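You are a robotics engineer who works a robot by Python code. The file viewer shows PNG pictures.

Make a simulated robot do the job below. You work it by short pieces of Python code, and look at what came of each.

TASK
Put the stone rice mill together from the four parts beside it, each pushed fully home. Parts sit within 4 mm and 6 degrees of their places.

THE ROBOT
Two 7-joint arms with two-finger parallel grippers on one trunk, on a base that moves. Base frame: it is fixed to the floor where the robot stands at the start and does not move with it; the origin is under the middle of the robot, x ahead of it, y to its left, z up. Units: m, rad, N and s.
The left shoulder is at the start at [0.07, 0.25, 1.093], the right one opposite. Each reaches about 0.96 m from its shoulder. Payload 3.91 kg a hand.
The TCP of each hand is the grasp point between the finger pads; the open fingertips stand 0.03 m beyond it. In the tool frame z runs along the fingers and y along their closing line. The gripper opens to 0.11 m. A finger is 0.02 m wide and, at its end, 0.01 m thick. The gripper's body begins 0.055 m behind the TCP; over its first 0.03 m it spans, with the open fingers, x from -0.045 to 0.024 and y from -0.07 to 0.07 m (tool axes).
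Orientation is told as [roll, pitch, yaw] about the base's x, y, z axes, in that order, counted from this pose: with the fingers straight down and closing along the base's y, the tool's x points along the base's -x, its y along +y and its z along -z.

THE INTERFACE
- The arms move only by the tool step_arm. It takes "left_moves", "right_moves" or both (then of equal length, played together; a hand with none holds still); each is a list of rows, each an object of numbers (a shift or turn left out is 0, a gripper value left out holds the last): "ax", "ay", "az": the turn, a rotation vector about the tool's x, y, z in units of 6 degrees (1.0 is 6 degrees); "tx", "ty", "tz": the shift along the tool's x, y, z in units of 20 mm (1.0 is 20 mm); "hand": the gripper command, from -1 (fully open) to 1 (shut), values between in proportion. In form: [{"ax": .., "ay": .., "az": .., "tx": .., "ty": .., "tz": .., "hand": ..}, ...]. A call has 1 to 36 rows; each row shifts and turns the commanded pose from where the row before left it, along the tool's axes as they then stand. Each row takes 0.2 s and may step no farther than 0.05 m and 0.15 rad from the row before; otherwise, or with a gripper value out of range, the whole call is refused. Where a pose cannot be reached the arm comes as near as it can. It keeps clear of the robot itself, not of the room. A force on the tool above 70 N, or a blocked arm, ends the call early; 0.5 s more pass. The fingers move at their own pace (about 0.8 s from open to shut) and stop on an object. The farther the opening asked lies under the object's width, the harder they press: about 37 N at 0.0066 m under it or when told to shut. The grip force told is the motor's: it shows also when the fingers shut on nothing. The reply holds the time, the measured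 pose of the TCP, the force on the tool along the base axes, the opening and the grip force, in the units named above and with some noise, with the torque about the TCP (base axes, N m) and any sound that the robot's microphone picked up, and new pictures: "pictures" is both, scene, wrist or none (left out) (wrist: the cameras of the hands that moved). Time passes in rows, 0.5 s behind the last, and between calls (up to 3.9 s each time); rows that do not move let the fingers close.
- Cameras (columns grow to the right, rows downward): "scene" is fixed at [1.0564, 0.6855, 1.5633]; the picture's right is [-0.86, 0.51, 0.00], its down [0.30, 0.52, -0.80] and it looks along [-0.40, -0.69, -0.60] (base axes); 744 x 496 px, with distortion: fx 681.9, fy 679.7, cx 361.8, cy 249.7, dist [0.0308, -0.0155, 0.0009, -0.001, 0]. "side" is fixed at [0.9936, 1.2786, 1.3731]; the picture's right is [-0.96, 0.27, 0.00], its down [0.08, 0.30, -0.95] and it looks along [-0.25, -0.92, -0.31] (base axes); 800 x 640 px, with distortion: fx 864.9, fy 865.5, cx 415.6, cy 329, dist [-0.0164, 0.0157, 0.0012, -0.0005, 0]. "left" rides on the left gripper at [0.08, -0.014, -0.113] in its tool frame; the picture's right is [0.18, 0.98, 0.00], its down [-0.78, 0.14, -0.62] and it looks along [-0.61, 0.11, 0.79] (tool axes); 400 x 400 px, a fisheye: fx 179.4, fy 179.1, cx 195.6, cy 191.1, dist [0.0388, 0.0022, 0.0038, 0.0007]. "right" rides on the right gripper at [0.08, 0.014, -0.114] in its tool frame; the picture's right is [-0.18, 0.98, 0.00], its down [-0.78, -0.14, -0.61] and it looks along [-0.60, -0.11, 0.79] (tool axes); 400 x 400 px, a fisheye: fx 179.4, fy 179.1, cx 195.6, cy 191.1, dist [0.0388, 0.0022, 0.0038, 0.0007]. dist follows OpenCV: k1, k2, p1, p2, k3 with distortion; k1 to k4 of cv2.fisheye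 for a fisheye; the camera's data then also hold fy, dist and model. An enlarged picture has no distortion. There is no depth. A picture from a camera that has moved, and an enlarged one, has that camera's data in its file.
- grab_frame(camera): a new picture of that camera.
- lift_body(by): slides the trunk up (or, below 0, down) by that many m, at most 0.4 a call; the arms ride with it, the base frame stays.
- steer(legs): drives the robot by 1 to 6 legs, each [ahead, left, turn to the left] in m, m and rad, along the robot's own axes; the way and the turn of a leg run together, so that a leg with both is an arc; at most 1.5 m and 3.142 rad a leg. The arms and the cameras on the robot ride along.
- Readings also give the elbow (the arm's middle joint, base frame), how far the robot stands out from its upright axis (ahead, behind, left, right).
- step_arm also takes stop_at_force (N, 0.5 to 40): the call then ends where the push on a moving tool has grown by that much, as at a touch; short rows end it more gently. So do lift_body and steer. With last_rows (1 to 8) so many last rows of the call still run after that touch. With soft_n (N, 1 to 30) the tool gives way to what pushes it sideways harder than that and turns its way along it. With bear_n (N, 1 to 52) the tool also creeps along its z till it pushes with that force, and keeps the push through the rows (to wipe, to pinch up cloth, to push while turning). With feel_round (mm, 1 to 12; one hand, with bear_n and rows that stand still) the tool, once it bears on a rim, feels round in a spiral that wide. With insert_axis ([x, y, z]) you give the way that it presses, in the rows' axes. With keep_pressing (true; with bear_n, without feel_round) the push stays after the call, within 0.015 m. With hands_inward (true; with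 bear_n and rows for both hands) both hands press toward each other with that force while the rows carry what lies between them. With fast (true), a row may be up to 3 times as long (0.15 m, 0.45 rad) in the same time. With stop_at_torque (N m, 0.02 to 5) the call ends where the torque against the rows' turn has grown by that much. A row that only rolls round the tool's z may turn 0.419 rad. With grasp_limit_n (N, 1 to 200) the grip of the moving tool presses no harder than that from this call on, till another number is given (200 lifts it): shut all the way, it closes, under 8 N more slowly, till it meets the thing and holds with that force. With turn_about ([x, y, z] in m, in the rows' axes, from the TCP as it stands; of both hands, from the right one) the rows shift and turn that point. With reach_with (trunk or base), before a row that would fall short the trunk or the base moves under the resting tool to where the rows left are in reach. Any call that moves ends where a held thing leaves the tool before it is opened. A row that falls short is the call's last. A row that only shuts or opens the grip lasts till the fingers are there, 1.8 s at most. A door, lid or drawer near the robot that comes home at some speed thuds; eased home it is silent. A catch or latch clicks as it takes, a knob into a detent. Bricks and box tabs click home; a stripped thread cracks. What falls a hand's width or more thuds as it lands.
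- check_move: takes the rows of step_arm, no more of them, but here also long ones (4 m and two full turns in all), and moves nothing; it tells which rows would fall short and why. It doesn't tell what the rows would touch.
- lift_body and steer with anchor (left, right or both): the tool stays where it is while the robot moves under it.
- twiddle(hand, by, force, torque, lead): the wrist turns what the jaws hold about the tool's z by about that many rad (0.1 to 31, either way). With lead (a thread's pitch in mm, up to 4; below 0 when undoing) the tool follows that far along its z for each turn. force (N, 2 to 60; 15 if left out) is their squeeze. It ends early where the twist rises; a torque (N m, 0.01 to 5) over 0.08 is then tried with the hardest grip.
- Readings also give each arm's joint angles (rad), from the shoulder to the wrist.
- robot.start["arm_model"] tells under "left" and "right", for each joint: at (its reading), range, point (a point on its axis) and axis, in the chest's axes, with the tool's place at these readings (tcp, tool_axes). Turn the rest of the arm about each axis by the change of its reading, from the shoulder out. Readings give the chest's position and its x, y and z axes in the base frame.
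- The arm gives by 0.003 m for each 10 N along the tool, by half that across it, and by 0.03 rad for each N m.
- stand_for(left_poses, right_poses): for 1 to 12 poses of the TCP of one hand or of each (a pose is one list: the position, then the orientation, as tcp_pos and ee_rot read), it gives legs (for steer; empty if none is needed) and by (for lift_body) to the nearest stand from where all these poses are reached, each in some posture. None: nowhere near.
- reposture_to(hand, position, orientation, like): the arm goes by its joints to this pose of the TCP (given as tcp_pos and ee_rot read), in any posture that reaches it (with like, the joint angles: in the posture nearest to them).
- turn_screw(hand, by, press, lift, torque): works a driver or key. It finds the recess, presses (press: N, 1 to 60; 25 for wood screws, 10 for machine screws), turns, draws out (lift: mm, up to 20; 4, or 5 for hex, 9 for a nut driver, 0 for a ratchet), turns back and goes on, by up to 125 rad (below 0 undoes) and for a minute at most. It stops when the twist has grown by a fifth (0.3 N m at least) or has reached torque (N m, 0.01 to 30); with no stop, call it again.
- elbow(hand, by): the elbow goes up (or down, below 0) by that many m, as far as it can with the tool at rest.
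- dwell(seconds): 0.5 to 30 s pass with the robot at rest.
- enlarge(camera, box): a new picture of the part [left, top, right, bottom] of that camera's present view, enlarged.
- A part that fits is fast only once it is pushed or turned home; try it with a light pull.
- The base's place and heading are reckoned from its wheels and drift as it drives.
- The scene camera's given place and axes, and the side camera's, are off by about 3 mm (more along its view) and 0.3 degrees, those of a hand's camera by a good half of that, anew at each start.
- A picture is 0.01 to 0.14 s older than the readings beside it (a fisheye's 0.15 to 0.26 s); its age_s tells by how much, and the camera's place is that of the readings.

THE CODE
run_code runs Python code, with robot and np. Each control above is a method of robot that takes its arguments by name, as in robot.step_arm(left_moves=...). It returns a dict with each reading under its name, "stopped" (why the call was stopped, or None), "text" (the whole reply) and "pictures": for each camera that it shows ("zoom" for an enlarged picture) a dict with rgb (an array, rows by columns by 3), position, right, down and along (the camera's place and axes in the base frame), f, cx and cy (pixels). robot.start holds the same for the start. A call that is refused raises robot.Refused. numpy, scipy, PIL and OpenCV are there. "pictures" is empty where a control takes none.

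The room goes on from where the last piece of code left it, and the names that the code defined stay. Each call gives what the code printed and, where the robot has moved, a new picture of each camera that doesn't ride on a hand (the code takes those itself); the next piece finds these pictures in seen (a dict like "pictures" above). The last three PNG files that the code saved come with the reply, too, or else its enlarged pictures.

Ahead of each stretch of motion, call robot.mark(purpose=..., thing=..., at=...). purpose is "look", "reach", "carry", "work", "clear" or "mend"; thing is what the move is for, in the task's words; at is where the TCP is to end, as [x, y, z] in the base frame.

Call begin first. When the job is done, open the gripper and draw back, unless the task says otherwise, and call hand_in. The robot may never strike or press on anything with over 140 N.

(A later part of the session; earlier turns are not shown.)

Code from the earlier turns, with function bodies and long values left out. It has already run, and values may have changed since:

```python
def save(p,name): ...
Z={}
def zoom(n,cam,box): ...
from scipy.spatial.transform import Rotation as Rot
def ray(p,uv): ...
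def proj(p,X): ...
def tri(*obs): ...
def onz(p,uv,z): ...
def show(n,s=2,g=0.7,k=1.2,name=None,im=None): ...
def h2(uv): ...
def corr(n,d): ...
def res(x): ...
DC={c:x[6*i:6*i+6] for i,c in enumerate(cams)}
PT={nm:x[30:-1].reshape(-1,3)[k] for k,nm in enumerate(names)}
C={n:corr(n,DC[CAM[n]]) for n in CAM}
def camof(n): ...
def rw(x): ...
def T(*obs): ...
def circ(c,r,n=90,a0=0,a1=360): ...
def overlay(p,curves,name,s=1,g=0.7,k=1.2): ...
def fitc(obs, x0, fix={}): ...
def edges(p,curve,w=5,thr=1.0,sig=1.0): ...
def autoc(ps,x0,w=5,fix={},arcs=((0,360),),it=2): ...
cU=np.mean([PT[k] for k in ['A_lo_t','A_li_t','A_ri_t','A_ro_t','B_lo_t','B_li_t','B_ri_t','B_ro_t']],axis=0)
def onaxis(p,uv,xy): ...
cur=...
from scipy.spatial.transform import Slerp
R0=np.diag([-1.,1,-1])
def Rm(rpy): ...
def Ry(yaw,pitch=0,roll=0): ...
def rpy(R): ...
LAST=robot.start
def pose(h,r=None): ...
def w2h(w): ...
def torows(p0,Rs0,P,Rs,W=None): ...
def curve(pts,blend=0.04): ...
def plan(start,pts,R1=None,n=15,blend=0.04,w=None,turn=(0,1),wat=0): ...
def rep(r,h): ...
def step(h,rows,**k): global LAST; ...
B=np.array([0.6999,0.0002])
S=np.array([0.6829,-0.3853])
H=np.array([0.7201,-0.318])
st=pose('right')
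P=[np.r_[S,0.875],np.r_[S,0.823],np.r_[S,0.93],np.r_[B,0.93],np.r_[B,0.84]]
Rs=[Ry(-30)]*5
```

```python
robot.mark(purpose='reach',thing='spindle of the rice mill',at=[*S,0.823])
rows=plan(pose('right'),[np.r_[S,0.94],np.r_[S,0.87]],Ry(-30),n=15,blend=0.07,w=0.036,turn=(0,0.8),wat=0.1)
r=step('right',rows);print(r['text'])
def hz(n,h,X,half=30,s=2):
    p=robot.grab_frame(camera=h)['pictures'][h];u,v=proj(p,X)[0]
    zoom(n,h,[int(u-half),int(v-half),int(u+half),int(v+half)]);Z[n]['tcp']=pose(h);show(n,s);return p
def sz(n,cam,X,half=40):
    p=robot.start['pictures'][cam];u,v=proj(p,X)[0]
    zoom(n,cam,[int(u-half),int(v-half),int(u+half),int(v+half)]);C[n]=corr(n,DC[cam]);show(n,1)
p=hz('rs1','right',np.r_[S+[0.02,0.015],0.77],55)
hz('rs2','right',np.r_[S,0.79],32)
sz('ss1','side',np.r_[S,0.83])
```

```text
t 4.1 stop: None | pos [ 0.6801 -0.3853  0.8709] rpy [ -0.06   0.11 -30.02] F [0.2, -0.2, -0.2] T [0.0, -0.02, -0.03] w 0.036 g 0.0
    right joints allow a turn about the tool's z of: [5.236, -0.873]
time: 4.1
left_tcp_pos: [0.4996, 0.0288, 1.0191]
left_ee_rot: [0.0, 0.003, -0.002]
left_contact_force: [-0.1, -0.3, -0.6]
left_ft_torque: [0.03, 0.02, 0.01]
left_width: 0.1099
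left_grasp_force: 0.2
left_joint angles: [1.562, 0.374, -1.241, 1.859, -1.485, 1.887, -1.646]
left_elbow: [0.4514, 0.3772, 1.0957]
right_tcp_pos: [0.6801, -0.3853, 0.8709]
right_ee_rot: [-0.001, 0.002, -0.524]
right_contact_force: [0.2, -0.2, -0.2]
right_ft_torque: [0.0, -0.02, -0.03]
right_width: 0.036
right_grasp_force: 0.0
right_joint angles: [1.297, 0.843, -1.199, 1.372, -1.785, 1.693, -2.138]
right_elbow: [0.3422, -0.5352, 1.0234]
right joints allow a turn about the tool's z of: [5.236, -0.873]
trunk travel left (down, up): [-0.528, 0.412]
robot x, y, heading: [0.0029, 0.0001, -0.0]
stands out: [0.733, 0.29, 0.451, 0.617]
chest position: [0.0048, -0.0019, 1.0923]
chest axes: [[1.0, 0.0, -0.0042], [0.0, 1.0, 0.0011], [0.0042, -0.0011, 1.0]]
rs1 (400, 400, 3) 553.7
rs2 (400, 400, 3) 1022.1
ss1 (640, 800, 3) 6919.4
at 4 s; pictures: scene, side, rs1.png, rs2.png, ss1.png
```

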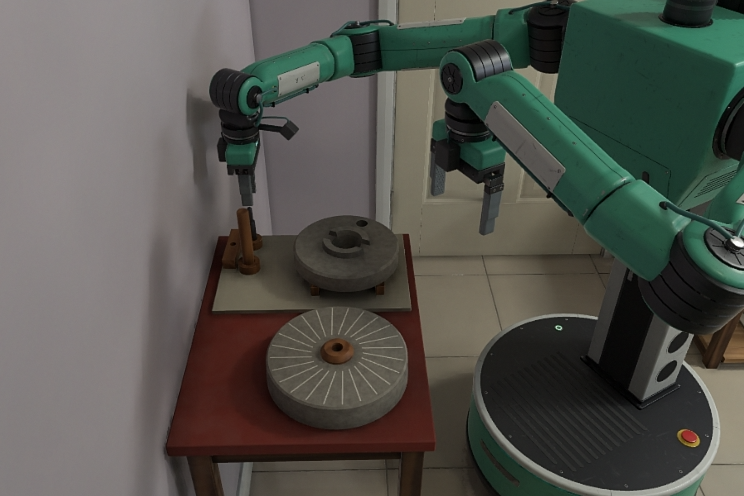

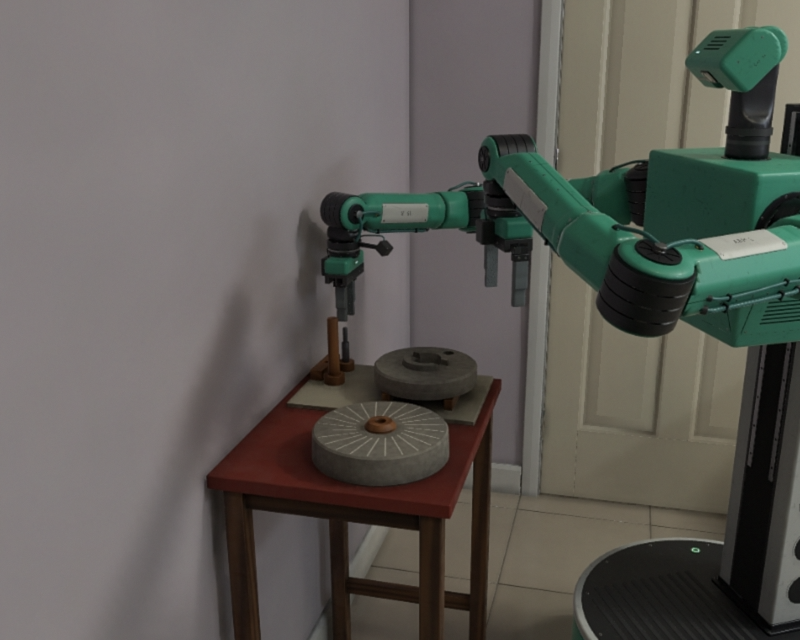

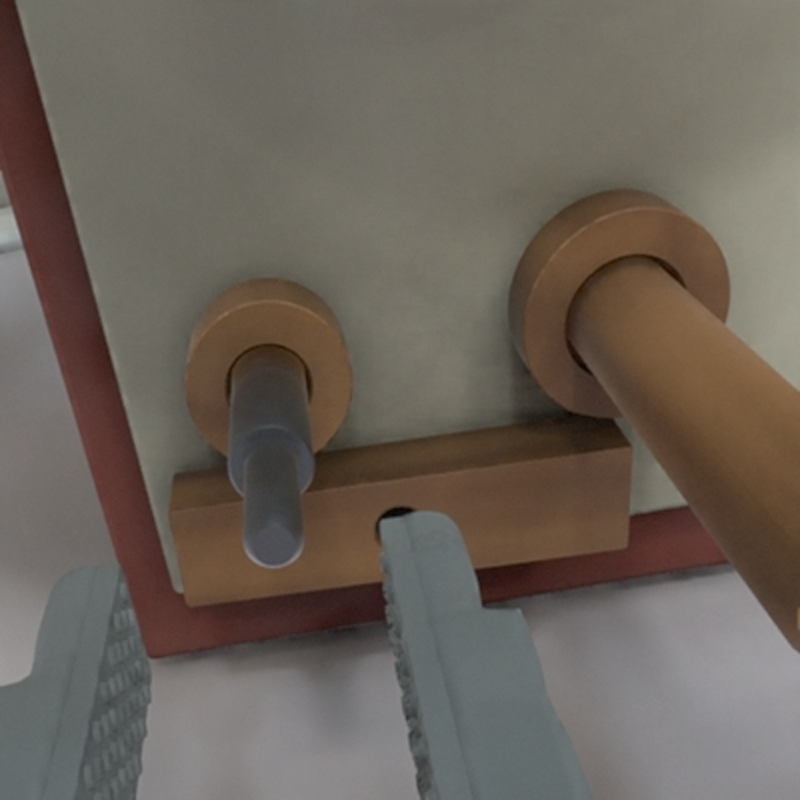

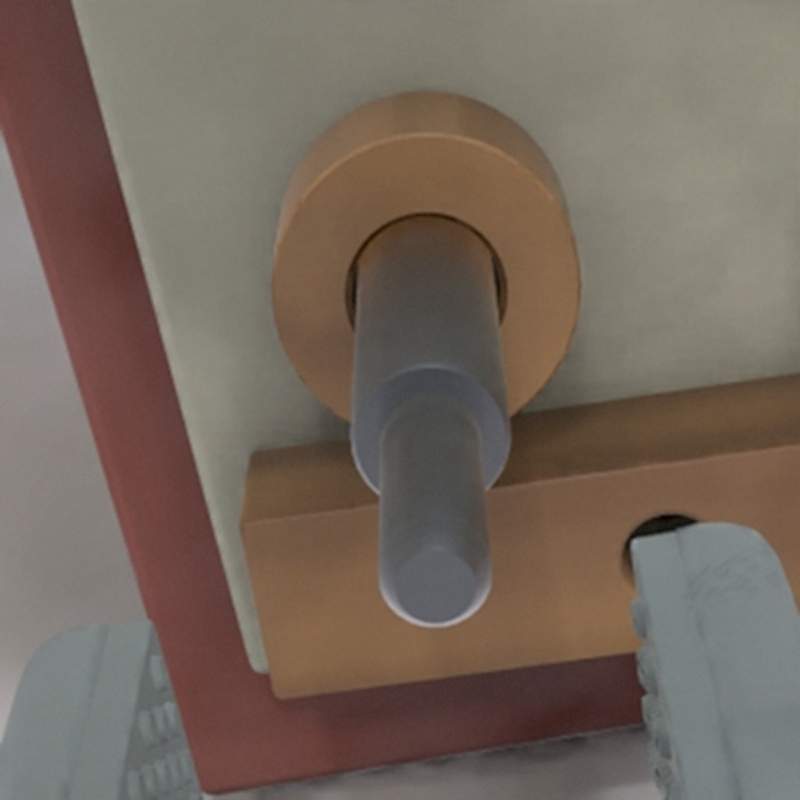

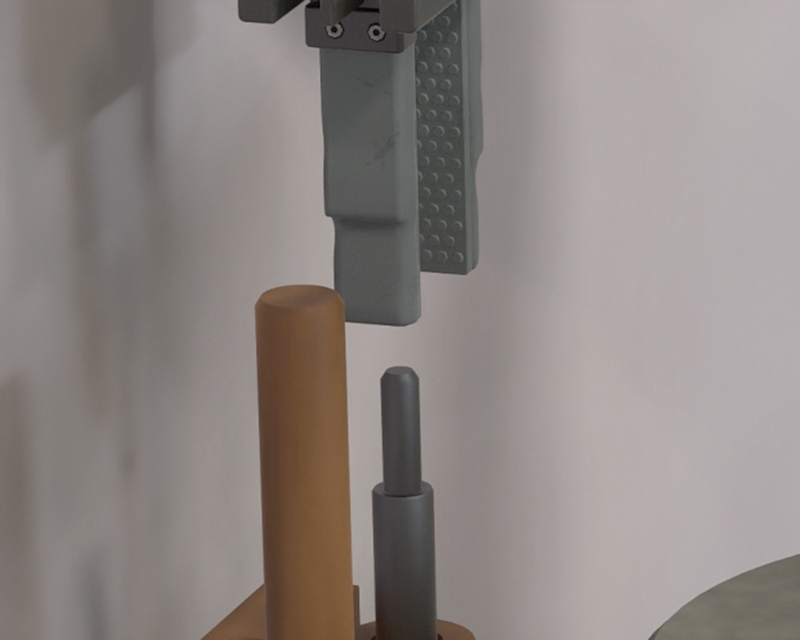

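```python
g=robot.grab_frame(camera='right');print(g['text'],list(g.keys()))
def camtool(p,tcp):
    P,R=tcp;return R.T@(p['position']-P),R.T@np.c_[p['right'],p['down'],p['along']]
print(camtool(Z['right0'],pose('right',robot.start)));print(camtool(Z['rs2'],pose('right')));print(camtool(g['pictures']['right'],pose('right')))
print('spindle top',onz('rs2',h2((436,581)),0.8232),'shoulder',autoc([Z['rs2']],[*onz('rs2',h2((431,437)),0.7905),0.008],w=4,fix={2:0.7905},arcs=((30,270),)))
print('ring',autoc([Z['rs2']],[*onz('rs2',h2((427,290)),0.7485),0.018],w=4,fix={2:0.7485},arcs=((30,270),)))
bc=[onz('rs1',h2(uv),0.7526) for uv in [(169,510),(632,446),(628,548),(187,607)]]
print(np.array(bc),np.mean(bc,0),np.linalg.norm(bc[0]-bc[1]),np.linalg.norm(bc[2]-bc[3]),np.linalg.norm(bc[1]-bc[2]),np.linalg.norm(bc[0]-bc[3]),np.degrees(np.arctan2(*(bc[1]-bc[0])[1::-1])),np.degrees(np.arctan2(*(bc[2]-bc[3])[1::-1])))
p,R=pose('right')
for sy,uv in[(1,(631,540)),(-1,(153,621))]:
    X=p+R@[0.01,sy*0.018,0.03];print(proj('rs2',X)*2+.5,uv,R.T@(onz('rs2',h2(uv),X[2])-p))
for t,uv in[((0.01,-0.018,0.03),(468,274)),((0.01,0.018,0.03),(420,315))]:
    print(proj(C['ss1'],p+R@t),uv)
print(proj(C['ss1'],np.r_[S,0.8232]))
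```

```text
taken ['stopped', 'text', 'taken', 'pictures']
(array([ 0.0792,  0.0152, -0.1154]), array([[-0.1795, -0.7746, -0.6064],
       [ 0.9837, -0.1417, -0.1101],
       [-0.0006, -0.6163,  0.7875]]))
(array([ 0.0791,  0.0151, -0.1169]), array([[-0.1757, -0.7744, -0.6077],
       [ 0.9844, -0.1379, -0.109 ],
       [ 0.0006, -0.6174,  0.7867]]))
(array([ 0.0791,  0.0151, -0.1169]), array([[-0.1757, -0.7744, -0.6077],
       [ 0.9844, -0.1379, -0.109 ],
       [ 0.0006, -0.6174,  0.7867]]))
spindle top [ 0.6844 -0.3832  0.8232] shoulder (array([ 0.6849, -0.3839,  0.7905,  0.0081]), np.float64(1.076160531006422), 30)
ring (array([ 0.6848, -0.3836,  0.7485,  0.0182]), np.float64(0.8312118659283949), 39)
[[ 0.6903 -0.418   0.7526]
 [ 0.7447 -0.33    0.7526]
 [ 0.7663 -0.3426  0.7526]
 [ 0.7116 -0.4318  0.7526]] [ 0.7282 -0.3806  0.7526] 0.10349170304609842 0.10464090966796753 0.024963498944666575 0.02541670490417448 58.288048468500214 58.53698954432877
[[591.9997 507.7373]] (631, 540) [0.0068 0.0207 0.03  ]
[[137.6145 582.6211]] (153, 621) [ 0.0065 -0.0176  0.03  ]
[[468.8278 284.1291]] (468, 274)
[[423.7639 325.3372]] (420, 315)
[[400.1155 368.3675]]
at 4 s; pictures: none, as the robot has not moved
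```

```python
MT={'left':np.array([0.08,-0.014,-0.113]),'right':np.array([0.08,0.014,-0.114])}
MR={h:camtool(Z[h+'0'],pose(h,robot.start))[1] for h in MT}
def tp(h,p=None):
    p=p or robot.grab_frame(camera=h)['pictures'][h]
    R=np.c_[p['right'],p['down'],p['along']]@MR[h].T;R=Rot.from_matrix(R).as_matrix()
    return p['position']-R@MT[h],R
def ptp(h):
    p,R=tp(h);print(h,'by camera',p,np.degrees(rpy(R)).round(2));return p,R
ptp('right');ptp('left')
st=pose('right')
rows=plan(st,[st[0]+[0.0022,0.001,-0.02],st[0]+[0.0022,0.001,-0.0505]],n=7,blend=0.01)+[{'hand':1}]
r=step('right',rows);ptp('right')
hz('rs3','right',np.r_[S,0.785],32)
sz('ss2','side',np.r_[S,0.80])
```

```text
right by camera [ 0.6816 -0.3848  0.8739] [ -0.14   0.05 -29.81]
left by camera [0.4998 0.0294 1.0199] [ 0.06  0.23 -0.11]
t 6.5 stop: None | pos [ 0.6834 -0.385   0.8203] rpy [  0.     0.11 -30.02] F [0.6, 0.2, 0.2] T [0.02, 0.0, 0.01] w 0.0092 g 37.6
    right joints allow a turn about the tool's z of: [5.236, -0.873]
right by camera [ 0.6841 -0.3835  0.8216] [ -0.06   0.04 -29.9 ]
rs3 (400, 400, 3) 1065.9
ss2 (640, 800, 3) 6919.4
at 7 s; pictures: scene, side, rs3.png, ss2.png
```

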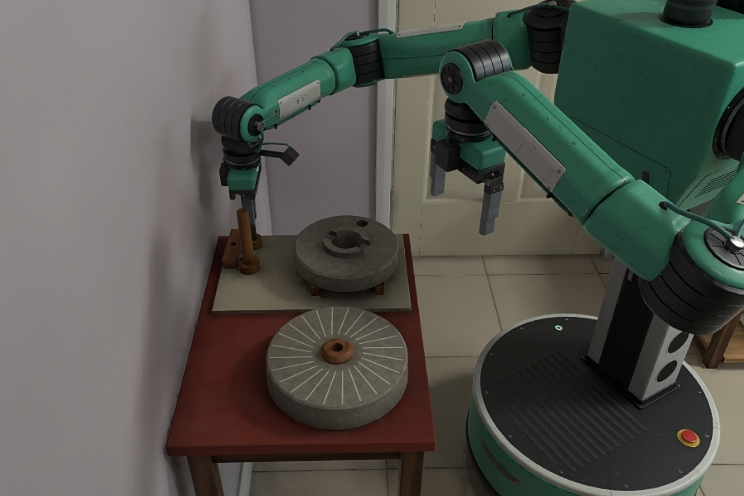

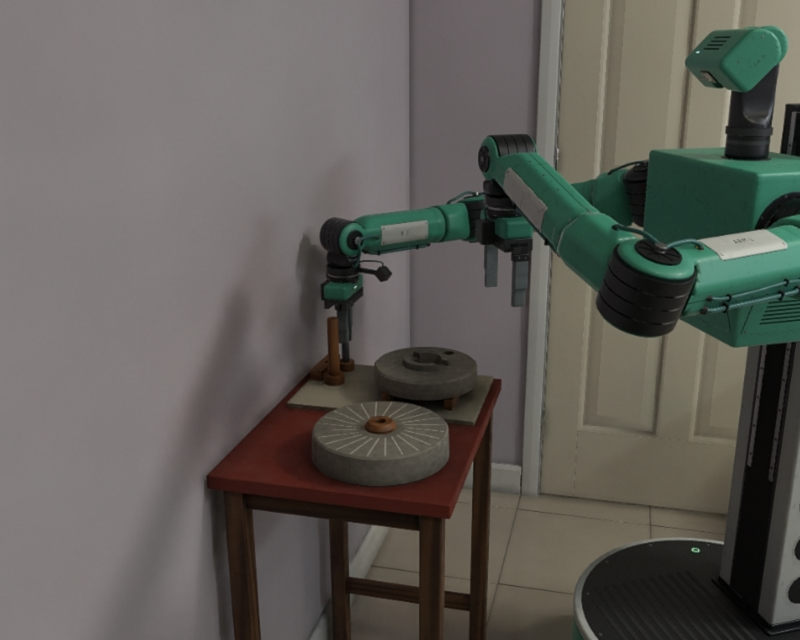

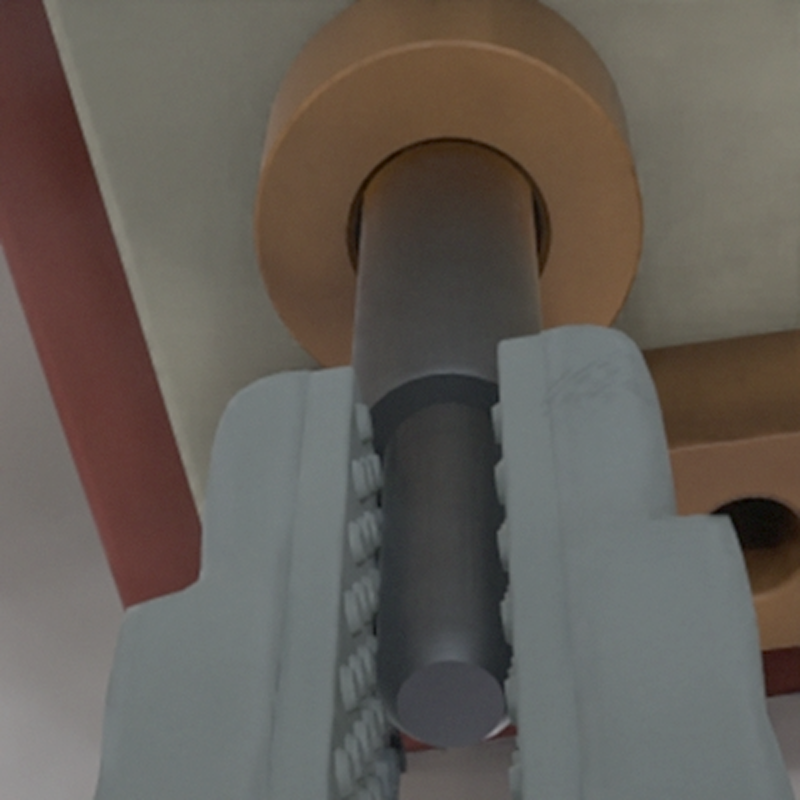

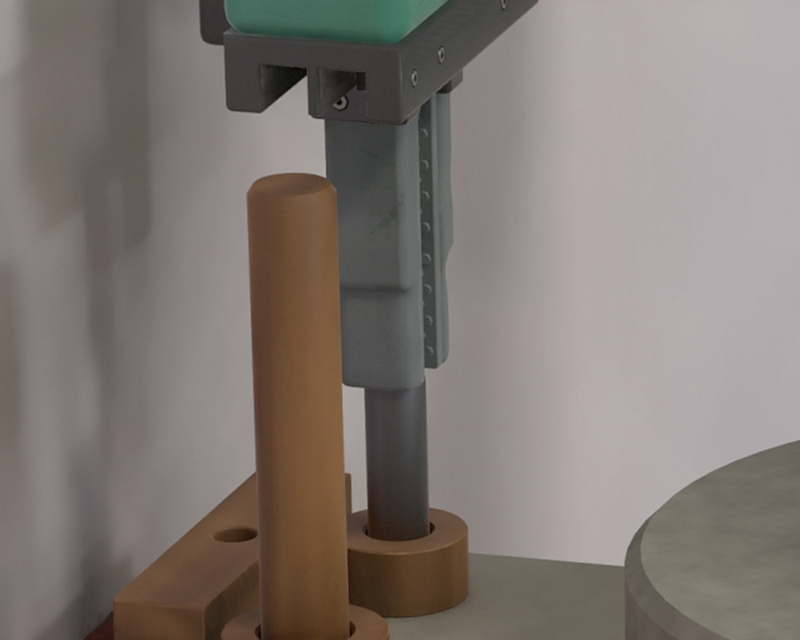

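```python
robot.mark(purpose='carry',thing='spindle of the rice mill',at=[*B,0.84])
st=pose('right')
rows=plan(st,[np.r_[st[0][:2],0.92],[0.672,-0.28,0.925],np.r_[B-[0.0005,0.001],0.92],np.r_[B-[0.0005,0.001],0.883]],n=24,blend=[0.04,0.05,0.035])
print(robot.check_move(right_moves=rows)['text'])
r=step('right',rows);ptp('right')
hz('rb1','right',np.r_[B,0.80],36)
sz('sb1','side',np.r_[B,0.815],45)
sz('cb1','scene',np.r_[B,0.81],40)
```

```text
every row is in reach
t 12.2 stop: None | pos [ 0.7003 -0.0006  0.8848] rpy [ -0.06   0.11 -30.02] F [-0.7, 0.1, -0.7] T [-0.01, -0.02, 0.04] w 0.0091 g 36.9
    right joints allow a turn about the tool's z of: [4.887, -1.222]
right by camera [0.7001 0.0019 0.8848] [ -0.15   0.13 -29.92]
rb1 (400, 400, 3) 903.0
sb1 (640, 800, 3) 6154.9
cb1 (500, 744, 3) 4259.8
at 12 s; pictures: scene, side, rb1.png, sb1.png, cb1.png
```

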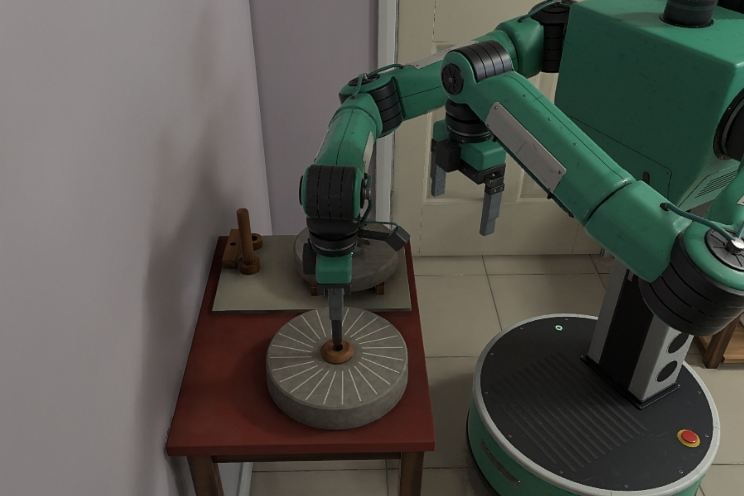

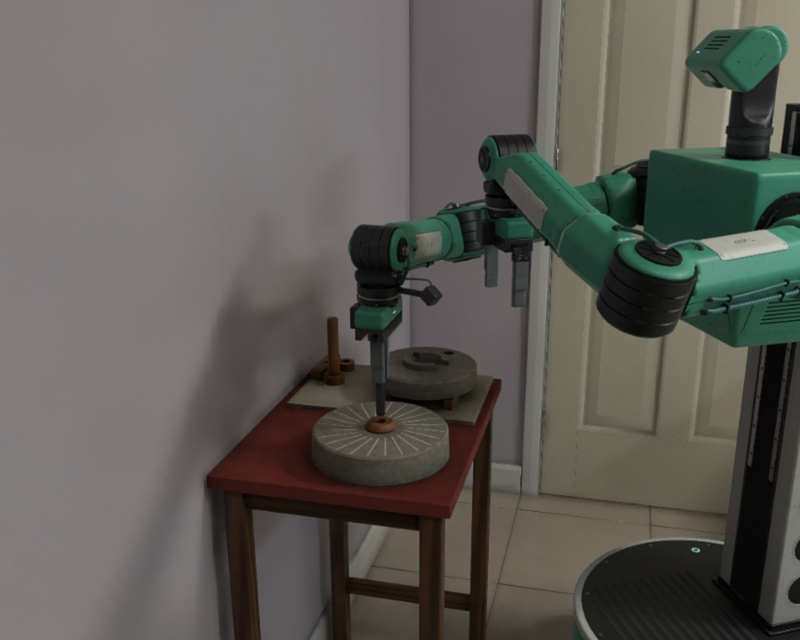

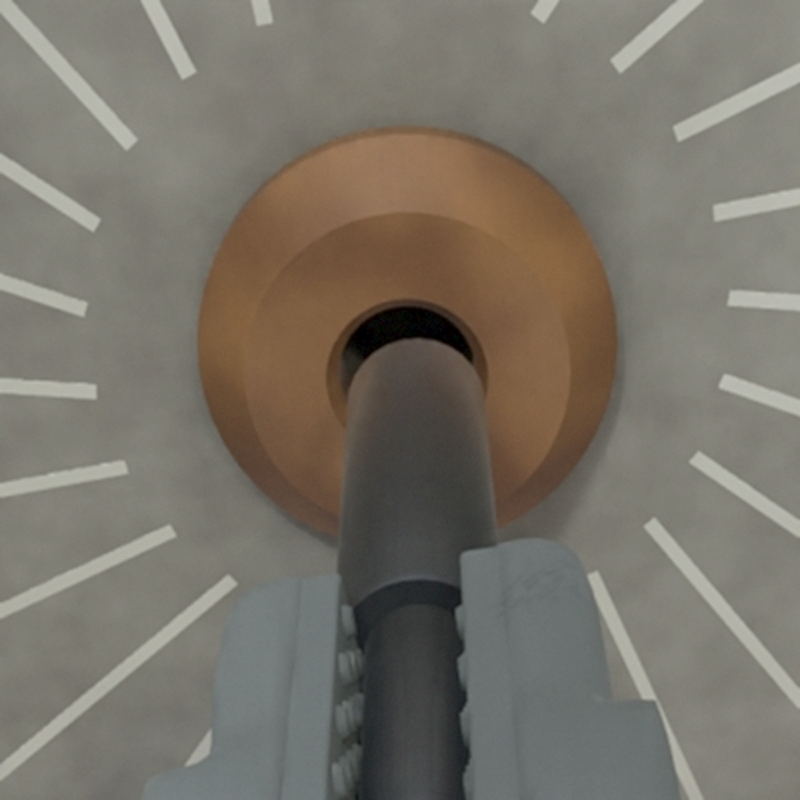

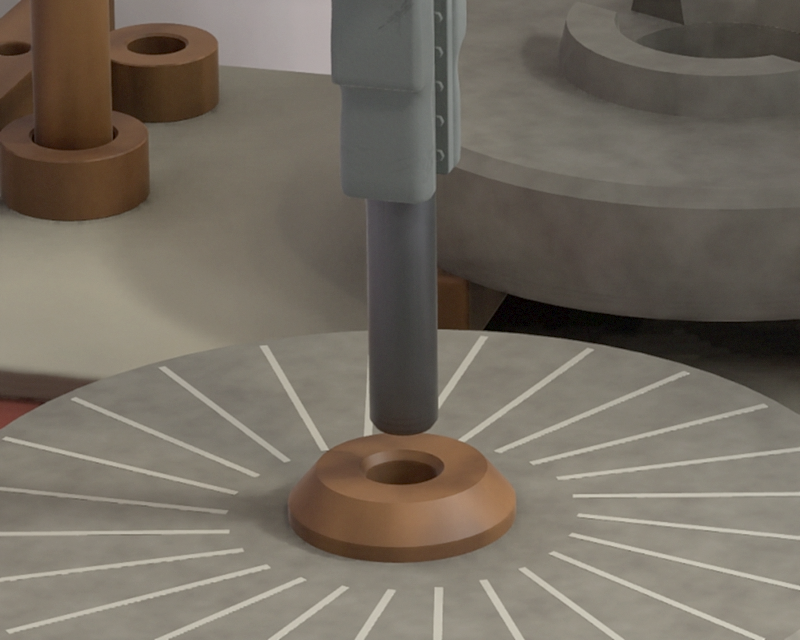

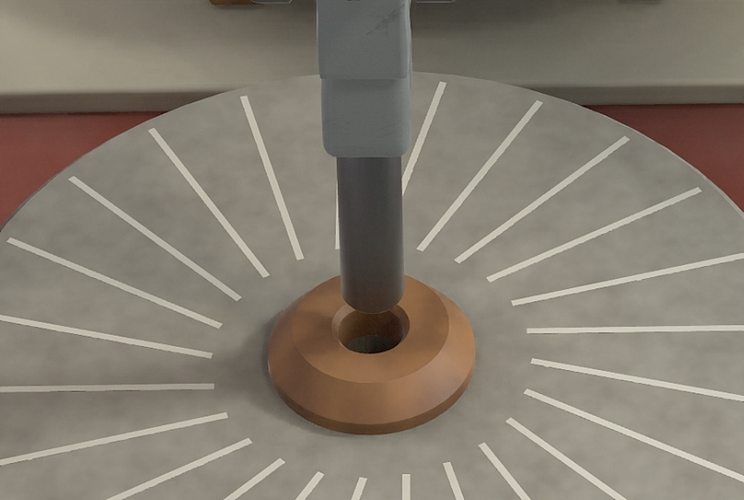

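```python
bh=onz('rb1',h2((408,377)),0.783);print('hole',bh,autoc([Z['rb1']],[*bh,0.018],w=4,fix={2:0.783},arcs=((10,290),)))
print('tip',fitc([(Z['rb1'],h2(uv)) for uv in [(348,400),(356,372),(378,349),(417,337),(455,347),(477,370),(487,400)]],[0.7,0,0.795,0.008],{2:0.7955}))
print('side',onaxis(C['sb1'],(404,418),B),onaxis(C['sb1'],(402.5,466),B),onaxis(C['sb1'],(401,210),B))
print('scene',onaxis(C['cb1'],(372,290),B),onaxis(C['cb1'],(371,326),B),onaxis(C['cb1'],(369,165),B))
```

```text
hole [0.7007 0.0007 0.783 ] (array([0.7019, 0.0015, 0.783 , 0.0184]), np.float64(0.6293946614645705), 22)
tip (array([0.7004, 0.0024, 0.7955, 0.0081]), np.float64(0.1260856262016043))
side (-0.0005, 0.7955) (-0.0, 0.7834) (-0.0005, 0.8473)
scene (-0.0003, 0.7956) (0.0002, 0.7828) (-0.0005, 0.8385)
at 12 s; pictures: none, as the robot has not moved
```

```python
def line(h,deltas,W=None):
    p,R=pose(h);P=p+np.cumsum(np.array(deltas,float),0);return torows(p,R,P,[R]*len(P),W)
rows=line('right',[[0.0001,-0.0010,-0.003],[0,-0.0006,-0.003]]+[[0,0,-0.003]]*16)
r=step('right',rows,stop_at_force=8);ptp('right')
sz('sb2','side',np.r_[B,0.815],45)
hz('rb2','right',np.r_[B,0.79],36);
```

```text
t 16.5 stop: stopped in row 18 (right hand): the force on the tool changed by as much as was asked; the commanded pose now lies on the row's line, as far along as the tool got | pos [ 0.7001 -0.0006  0.8364] rpy [ -0.06   0.17 -30.02] F [-0.5, 1.6, -0.1] T [0.07, 0.09, 0.02] w 0.0091 g 36.6
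    right joints allow a turn about the tool's z of: [5.061, -1.222] / stopped in row 18 (right hand): the force on the tool changed by as much as was asked; the commanded pose now lies on the row's line, as far along as the tool got
right by camera [0.7007 0.     0.837 ] [ -0.04   0.14 -29.82]
sb2 (640, 800, 3) 6154.9
rb2 (400, 400, 3) 935.6
at 17 s; pictures: scene, side, sb2.png, rb2.png
```

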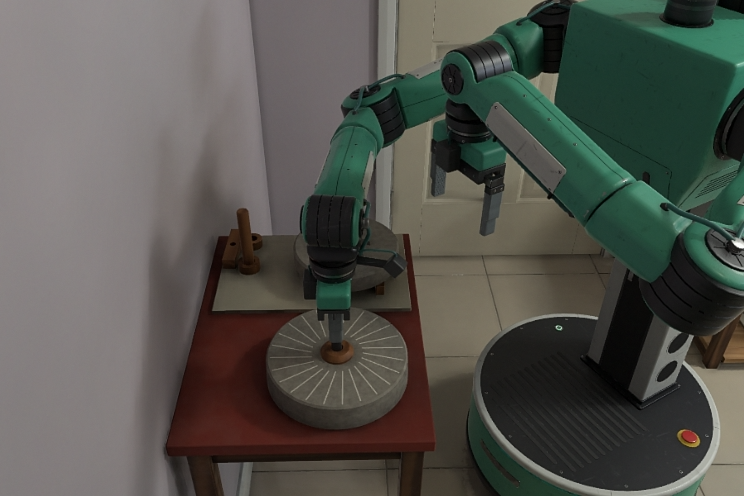

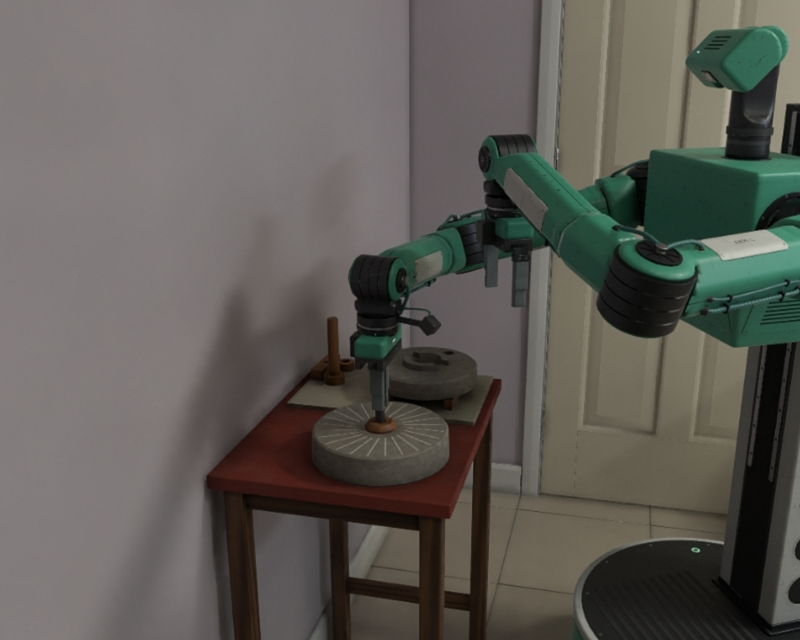

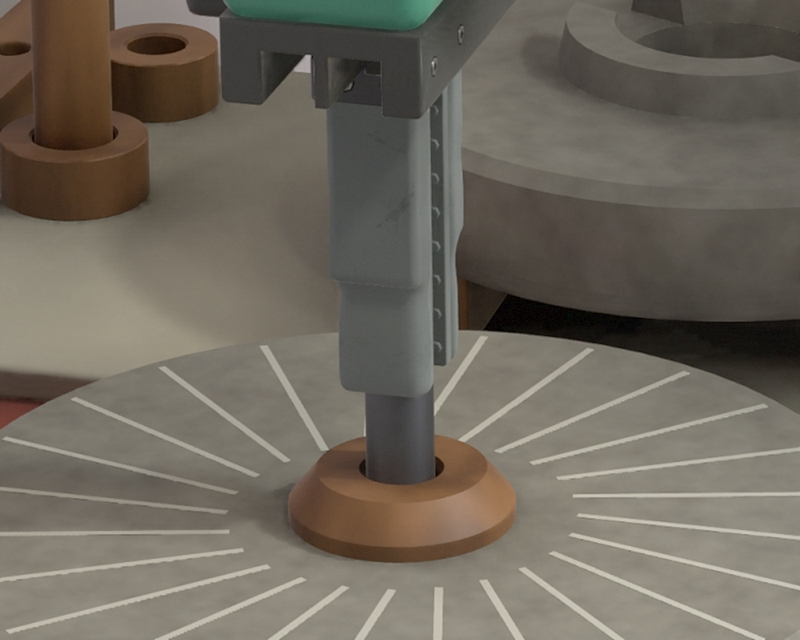

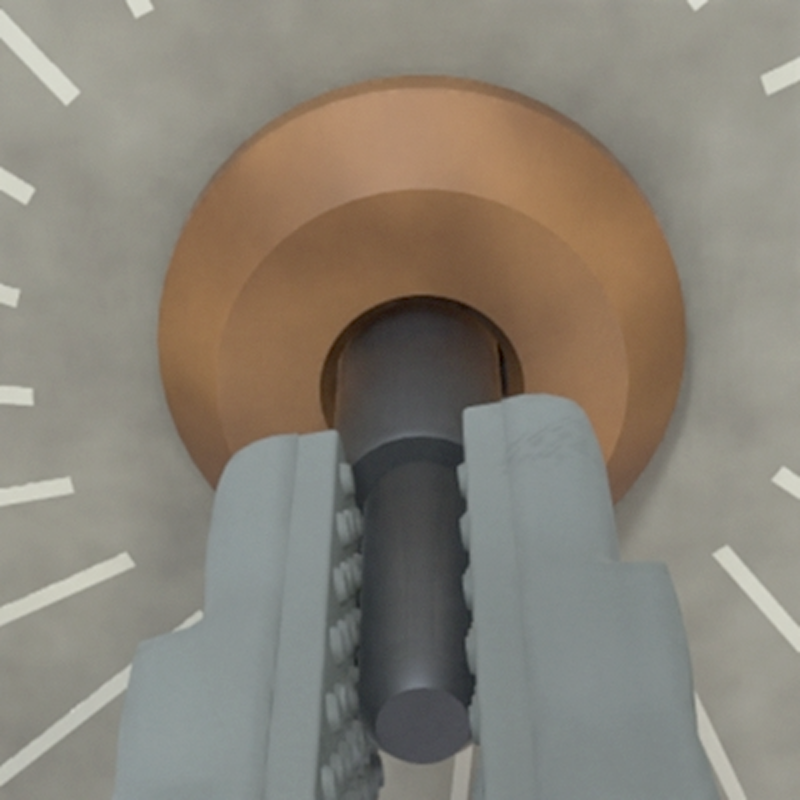

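```python
robot.mark(purpose='work',thing='spindle of the rice mill',at=[*B,0.835])
r=step('right',[{}]*8,bear_n=35);ptp('right')
sz('sb3','side',np.r_[B,0.815],45)
hz('rb3','right',np.r_[B,0.79],36);
```

```text
t 18.3 stop: None | pos [0.7005 0.0002 0.8346] rpy [  0.    -0.23 -29.97] F [-1.8, -1.3, 33.0] T [-0.18, 0.17, -0.02] w 0.0092 g 37.4
    left_mean force: [0.04, -0.06, -0.01] / right_mean force: [-1.36, -1.07, 26.36] / right joints allow a turn about the tool's z of: [5.061, -1.222]
right by camera [0.7012 0.0015 0.8373] [  0.05  -0.19 -29.82]
sb3 (640, 800, 3) 6154.9
rb3 (400, 400, 3) 934.1
at 18 s; pictures: scene, side, sb3.png, rb3.png
```

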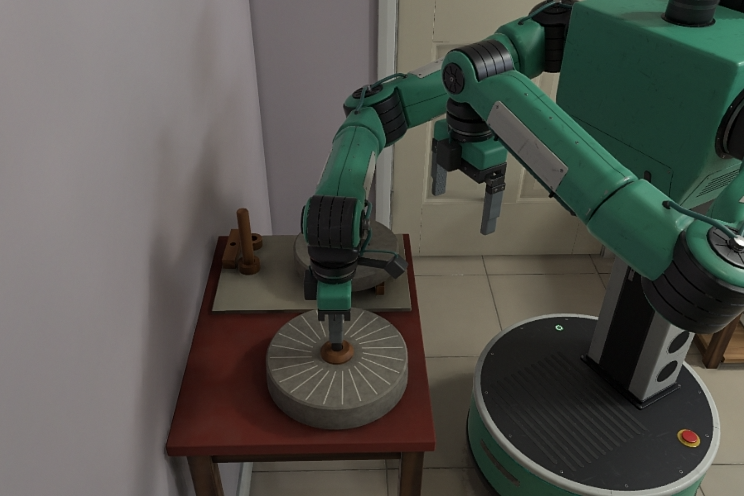

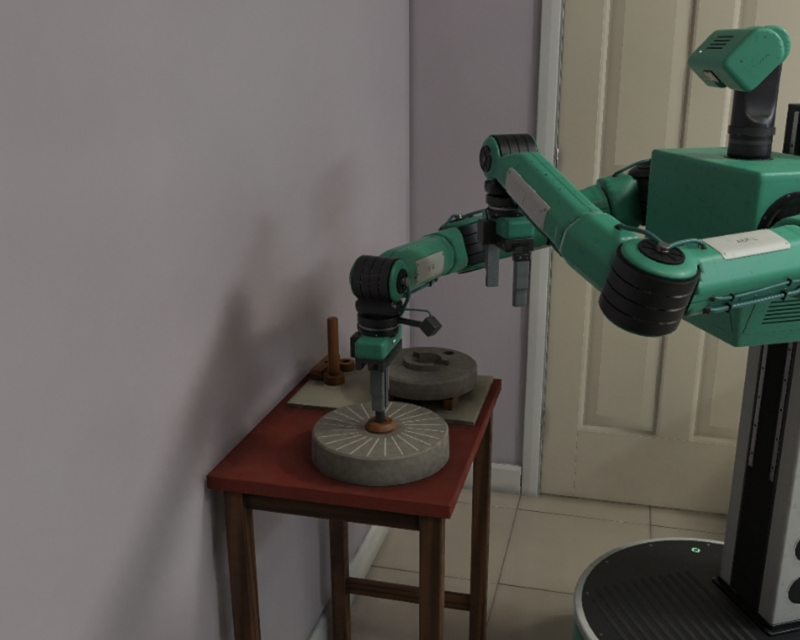

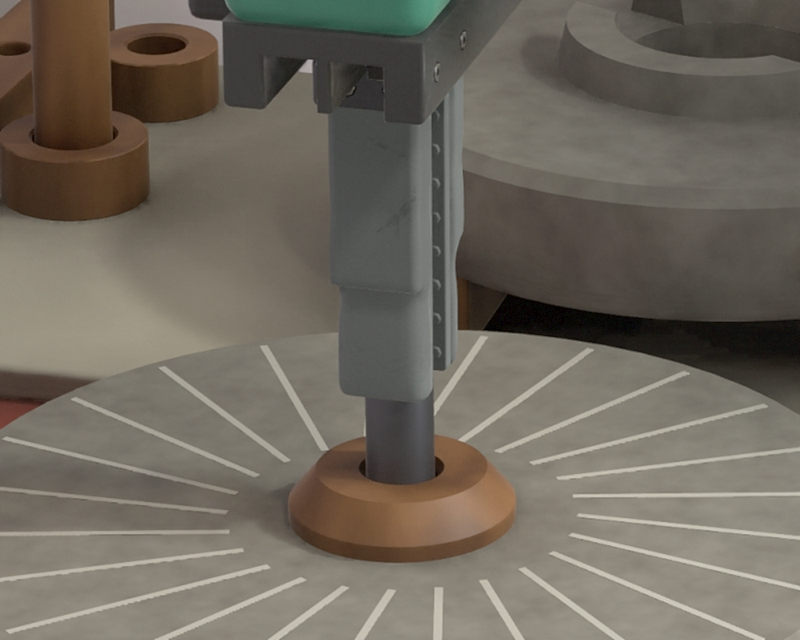

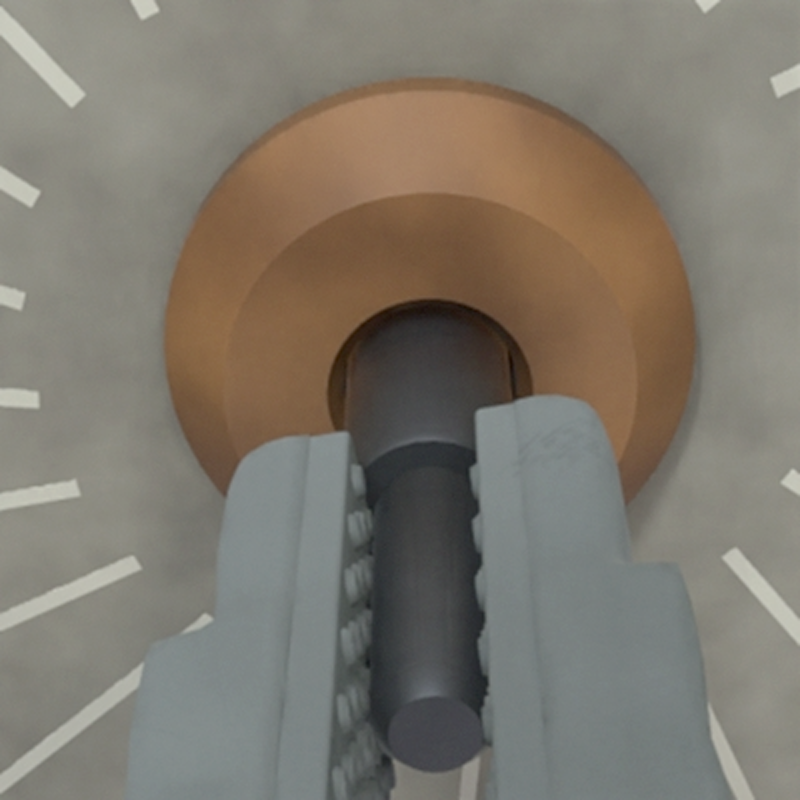

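```python
LAST=robot.dwell(seconds=0.5);rep(LAST,'right')
if abs(LAST['right_contact_force'][2])<5:
    r=step('right',line('right',[[0,0,0.001]]*3)+[{},{}],stop_at_force=6);ptp('right')
    sz('sb4','side',np.r_[B,0.815],45)
    hz('rb4','right',np.r_[B,0.79],36);
```

```text
t 18.9 stop: None | pos [0.7005 0.0002 0.8346] rpy [  0.    -0.23 -29.97] F [-1.5, -2.1, 32.4] T [-0.17, 0.17, 0.01] w 0.0092 g 37.2
    left_mean force: [-0.12, 0.17, -0.04] / right_mean force: [-1.59, -2.08, 32.52]
at 19 s; pictures: scene, side
```

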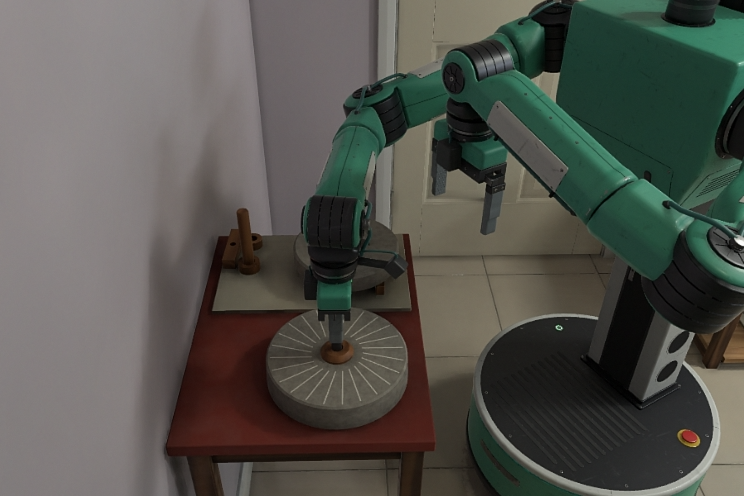

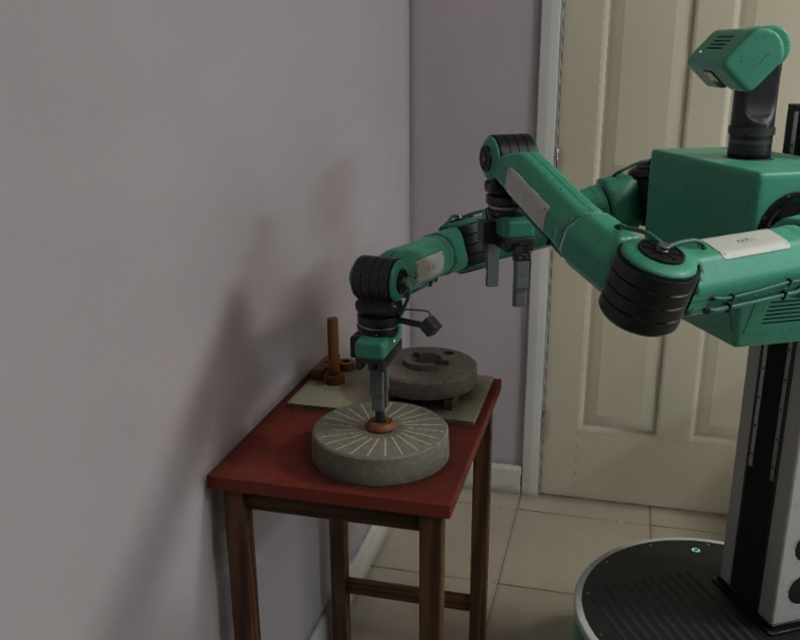

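```python
def intool(n,h,uv,x=None,z=None):
    p=Z[n];P,R=tp(h,p);o,d=ray(p,h2(uv));o=R.T@(o-P);d=R.T@d
    return o+d*((x-o[0])/d[0] if x is not None else (z-o[2])/d[2])
for n,a,b in[('rs3',(451,702),(441,373)),('rb2',(422,726),(412,436)),('rb3',(436,734),(424,441))]: print(n,intool(n,'right',a,x=0),intool(n,'right',b,x=0.008))
r=step('right',line('right',[[0,0,0.003]]*3+[[0,0,0.002]])+[{},{}]);ptp('right')
sz('sb4','side',np.r_[B,0.815],45)
hz('rb4','right',np.r_[B,0.79],36);
```

```text
rs3 [ 0.      0.0007 -0.0012] [0.008  0.0016 0.0293]
rb2 [ 0.      0.0006 -0.0013] [0.008  0.0014 0.0295]
rb3 [ 0.      0.0008 -0.0023] [0.008  0.0014 0.0286]
t 20.1 stop: None | pos [0.7007 0.     0.8346] rpy [ -0.06  -0.06 -30.02] F [-0.5, 0.1, 12.7] T [-0.05, 0.03, -0.01] w 0.0092 g 37.1
    left_mean force: [-0.15, 0.15, -0.38] / right_mean force: [-0.64, -0.51, 13.27] / right joints allow a turn about the tool's z of: [5.061, -1.222]
right by camera [0.7017 0.     0.8359] [ -0.06  -0.01 -29.83]
sb4 (640, 800, 3) 6154.9
rb4 (400, 400, 3) 932.6
at 20 s; pictures: scene, side, sb4.png, rb4.png
```

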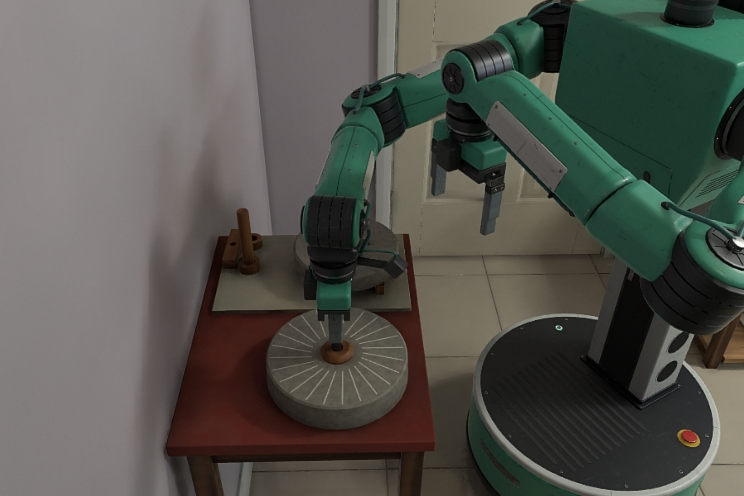

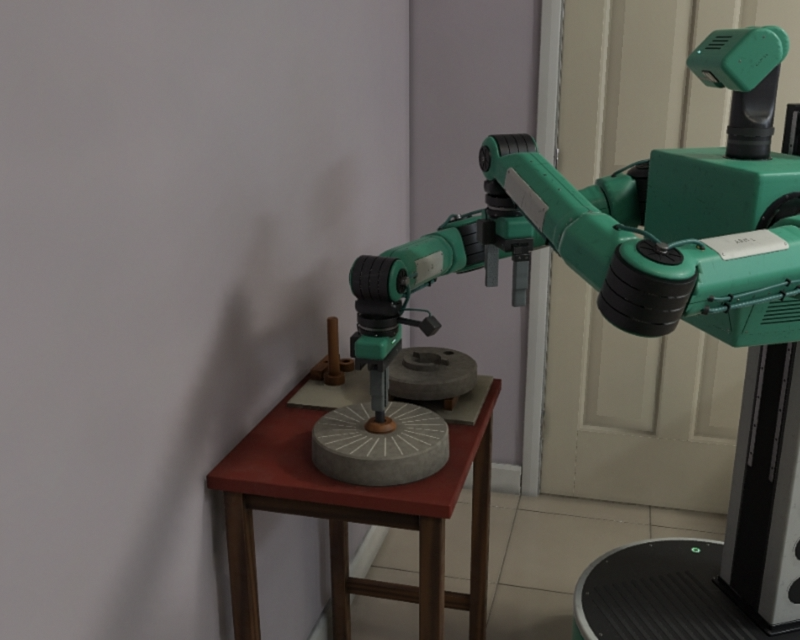

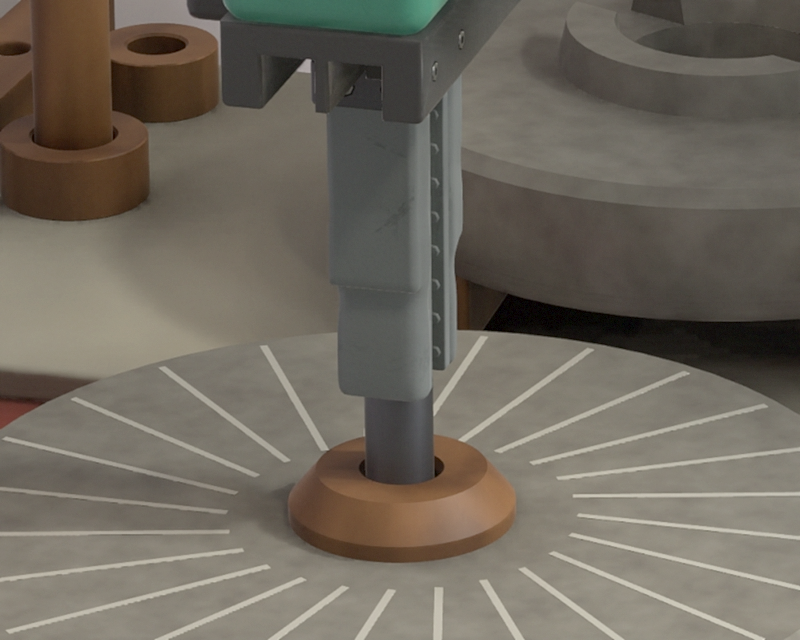

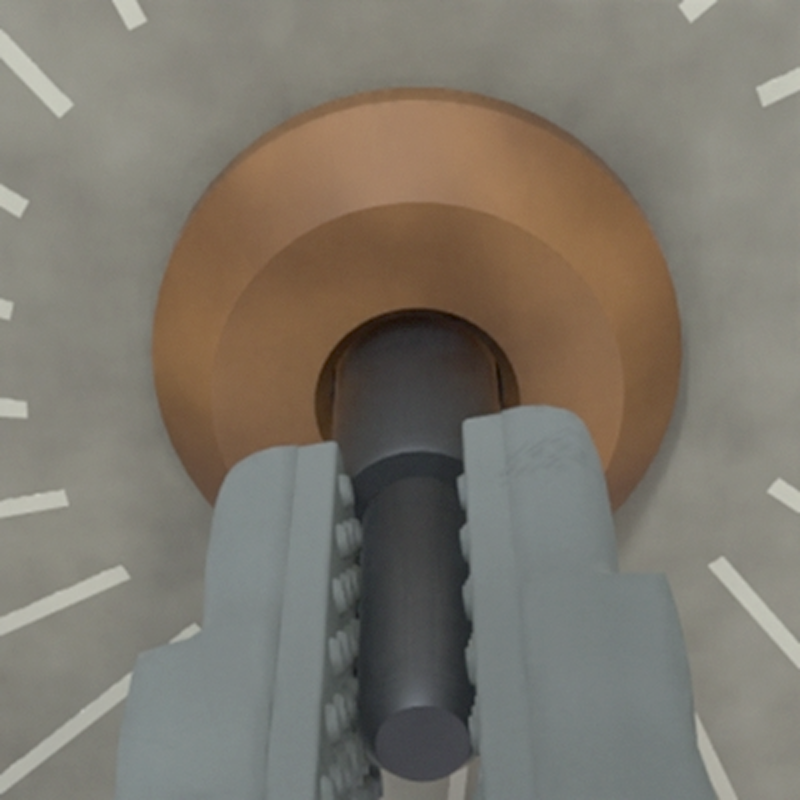

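```python
r=step('right',line('right',[[0,0,0.003]]*2+[[0,0,0.002]]*2)+[{},{}]);ptp('right')
sz('sb5','side',np.r_[B,0.815],45)
hz('rb5','right',np.r_[B,0.79],36);
```

```text
t 21.4 stop: None | pos [0.6995 0.     0.8395] rpy [ -0.11   0.   -30.02] F [0.0, -0.1, -2.1] T [0.0, -0.02, 0.02] w 0.0092 g 36.6
    left_mean force: [0.09, -0.24, 0.19] / right_mean force: [0.07, 0.59, -1.23] / right joints allow a turn about the tool's z of: [5.061, -1.222]
right by camera [ 0.702  -0.0001  0.8397] [ -0.06   0.07 -29.88]
sb5 (640, 800, 3) 6154.9
rb5 (400, 400, 3) 929.7
at 21 s; pictures: scene, side, sb5.png, rb5.png
```

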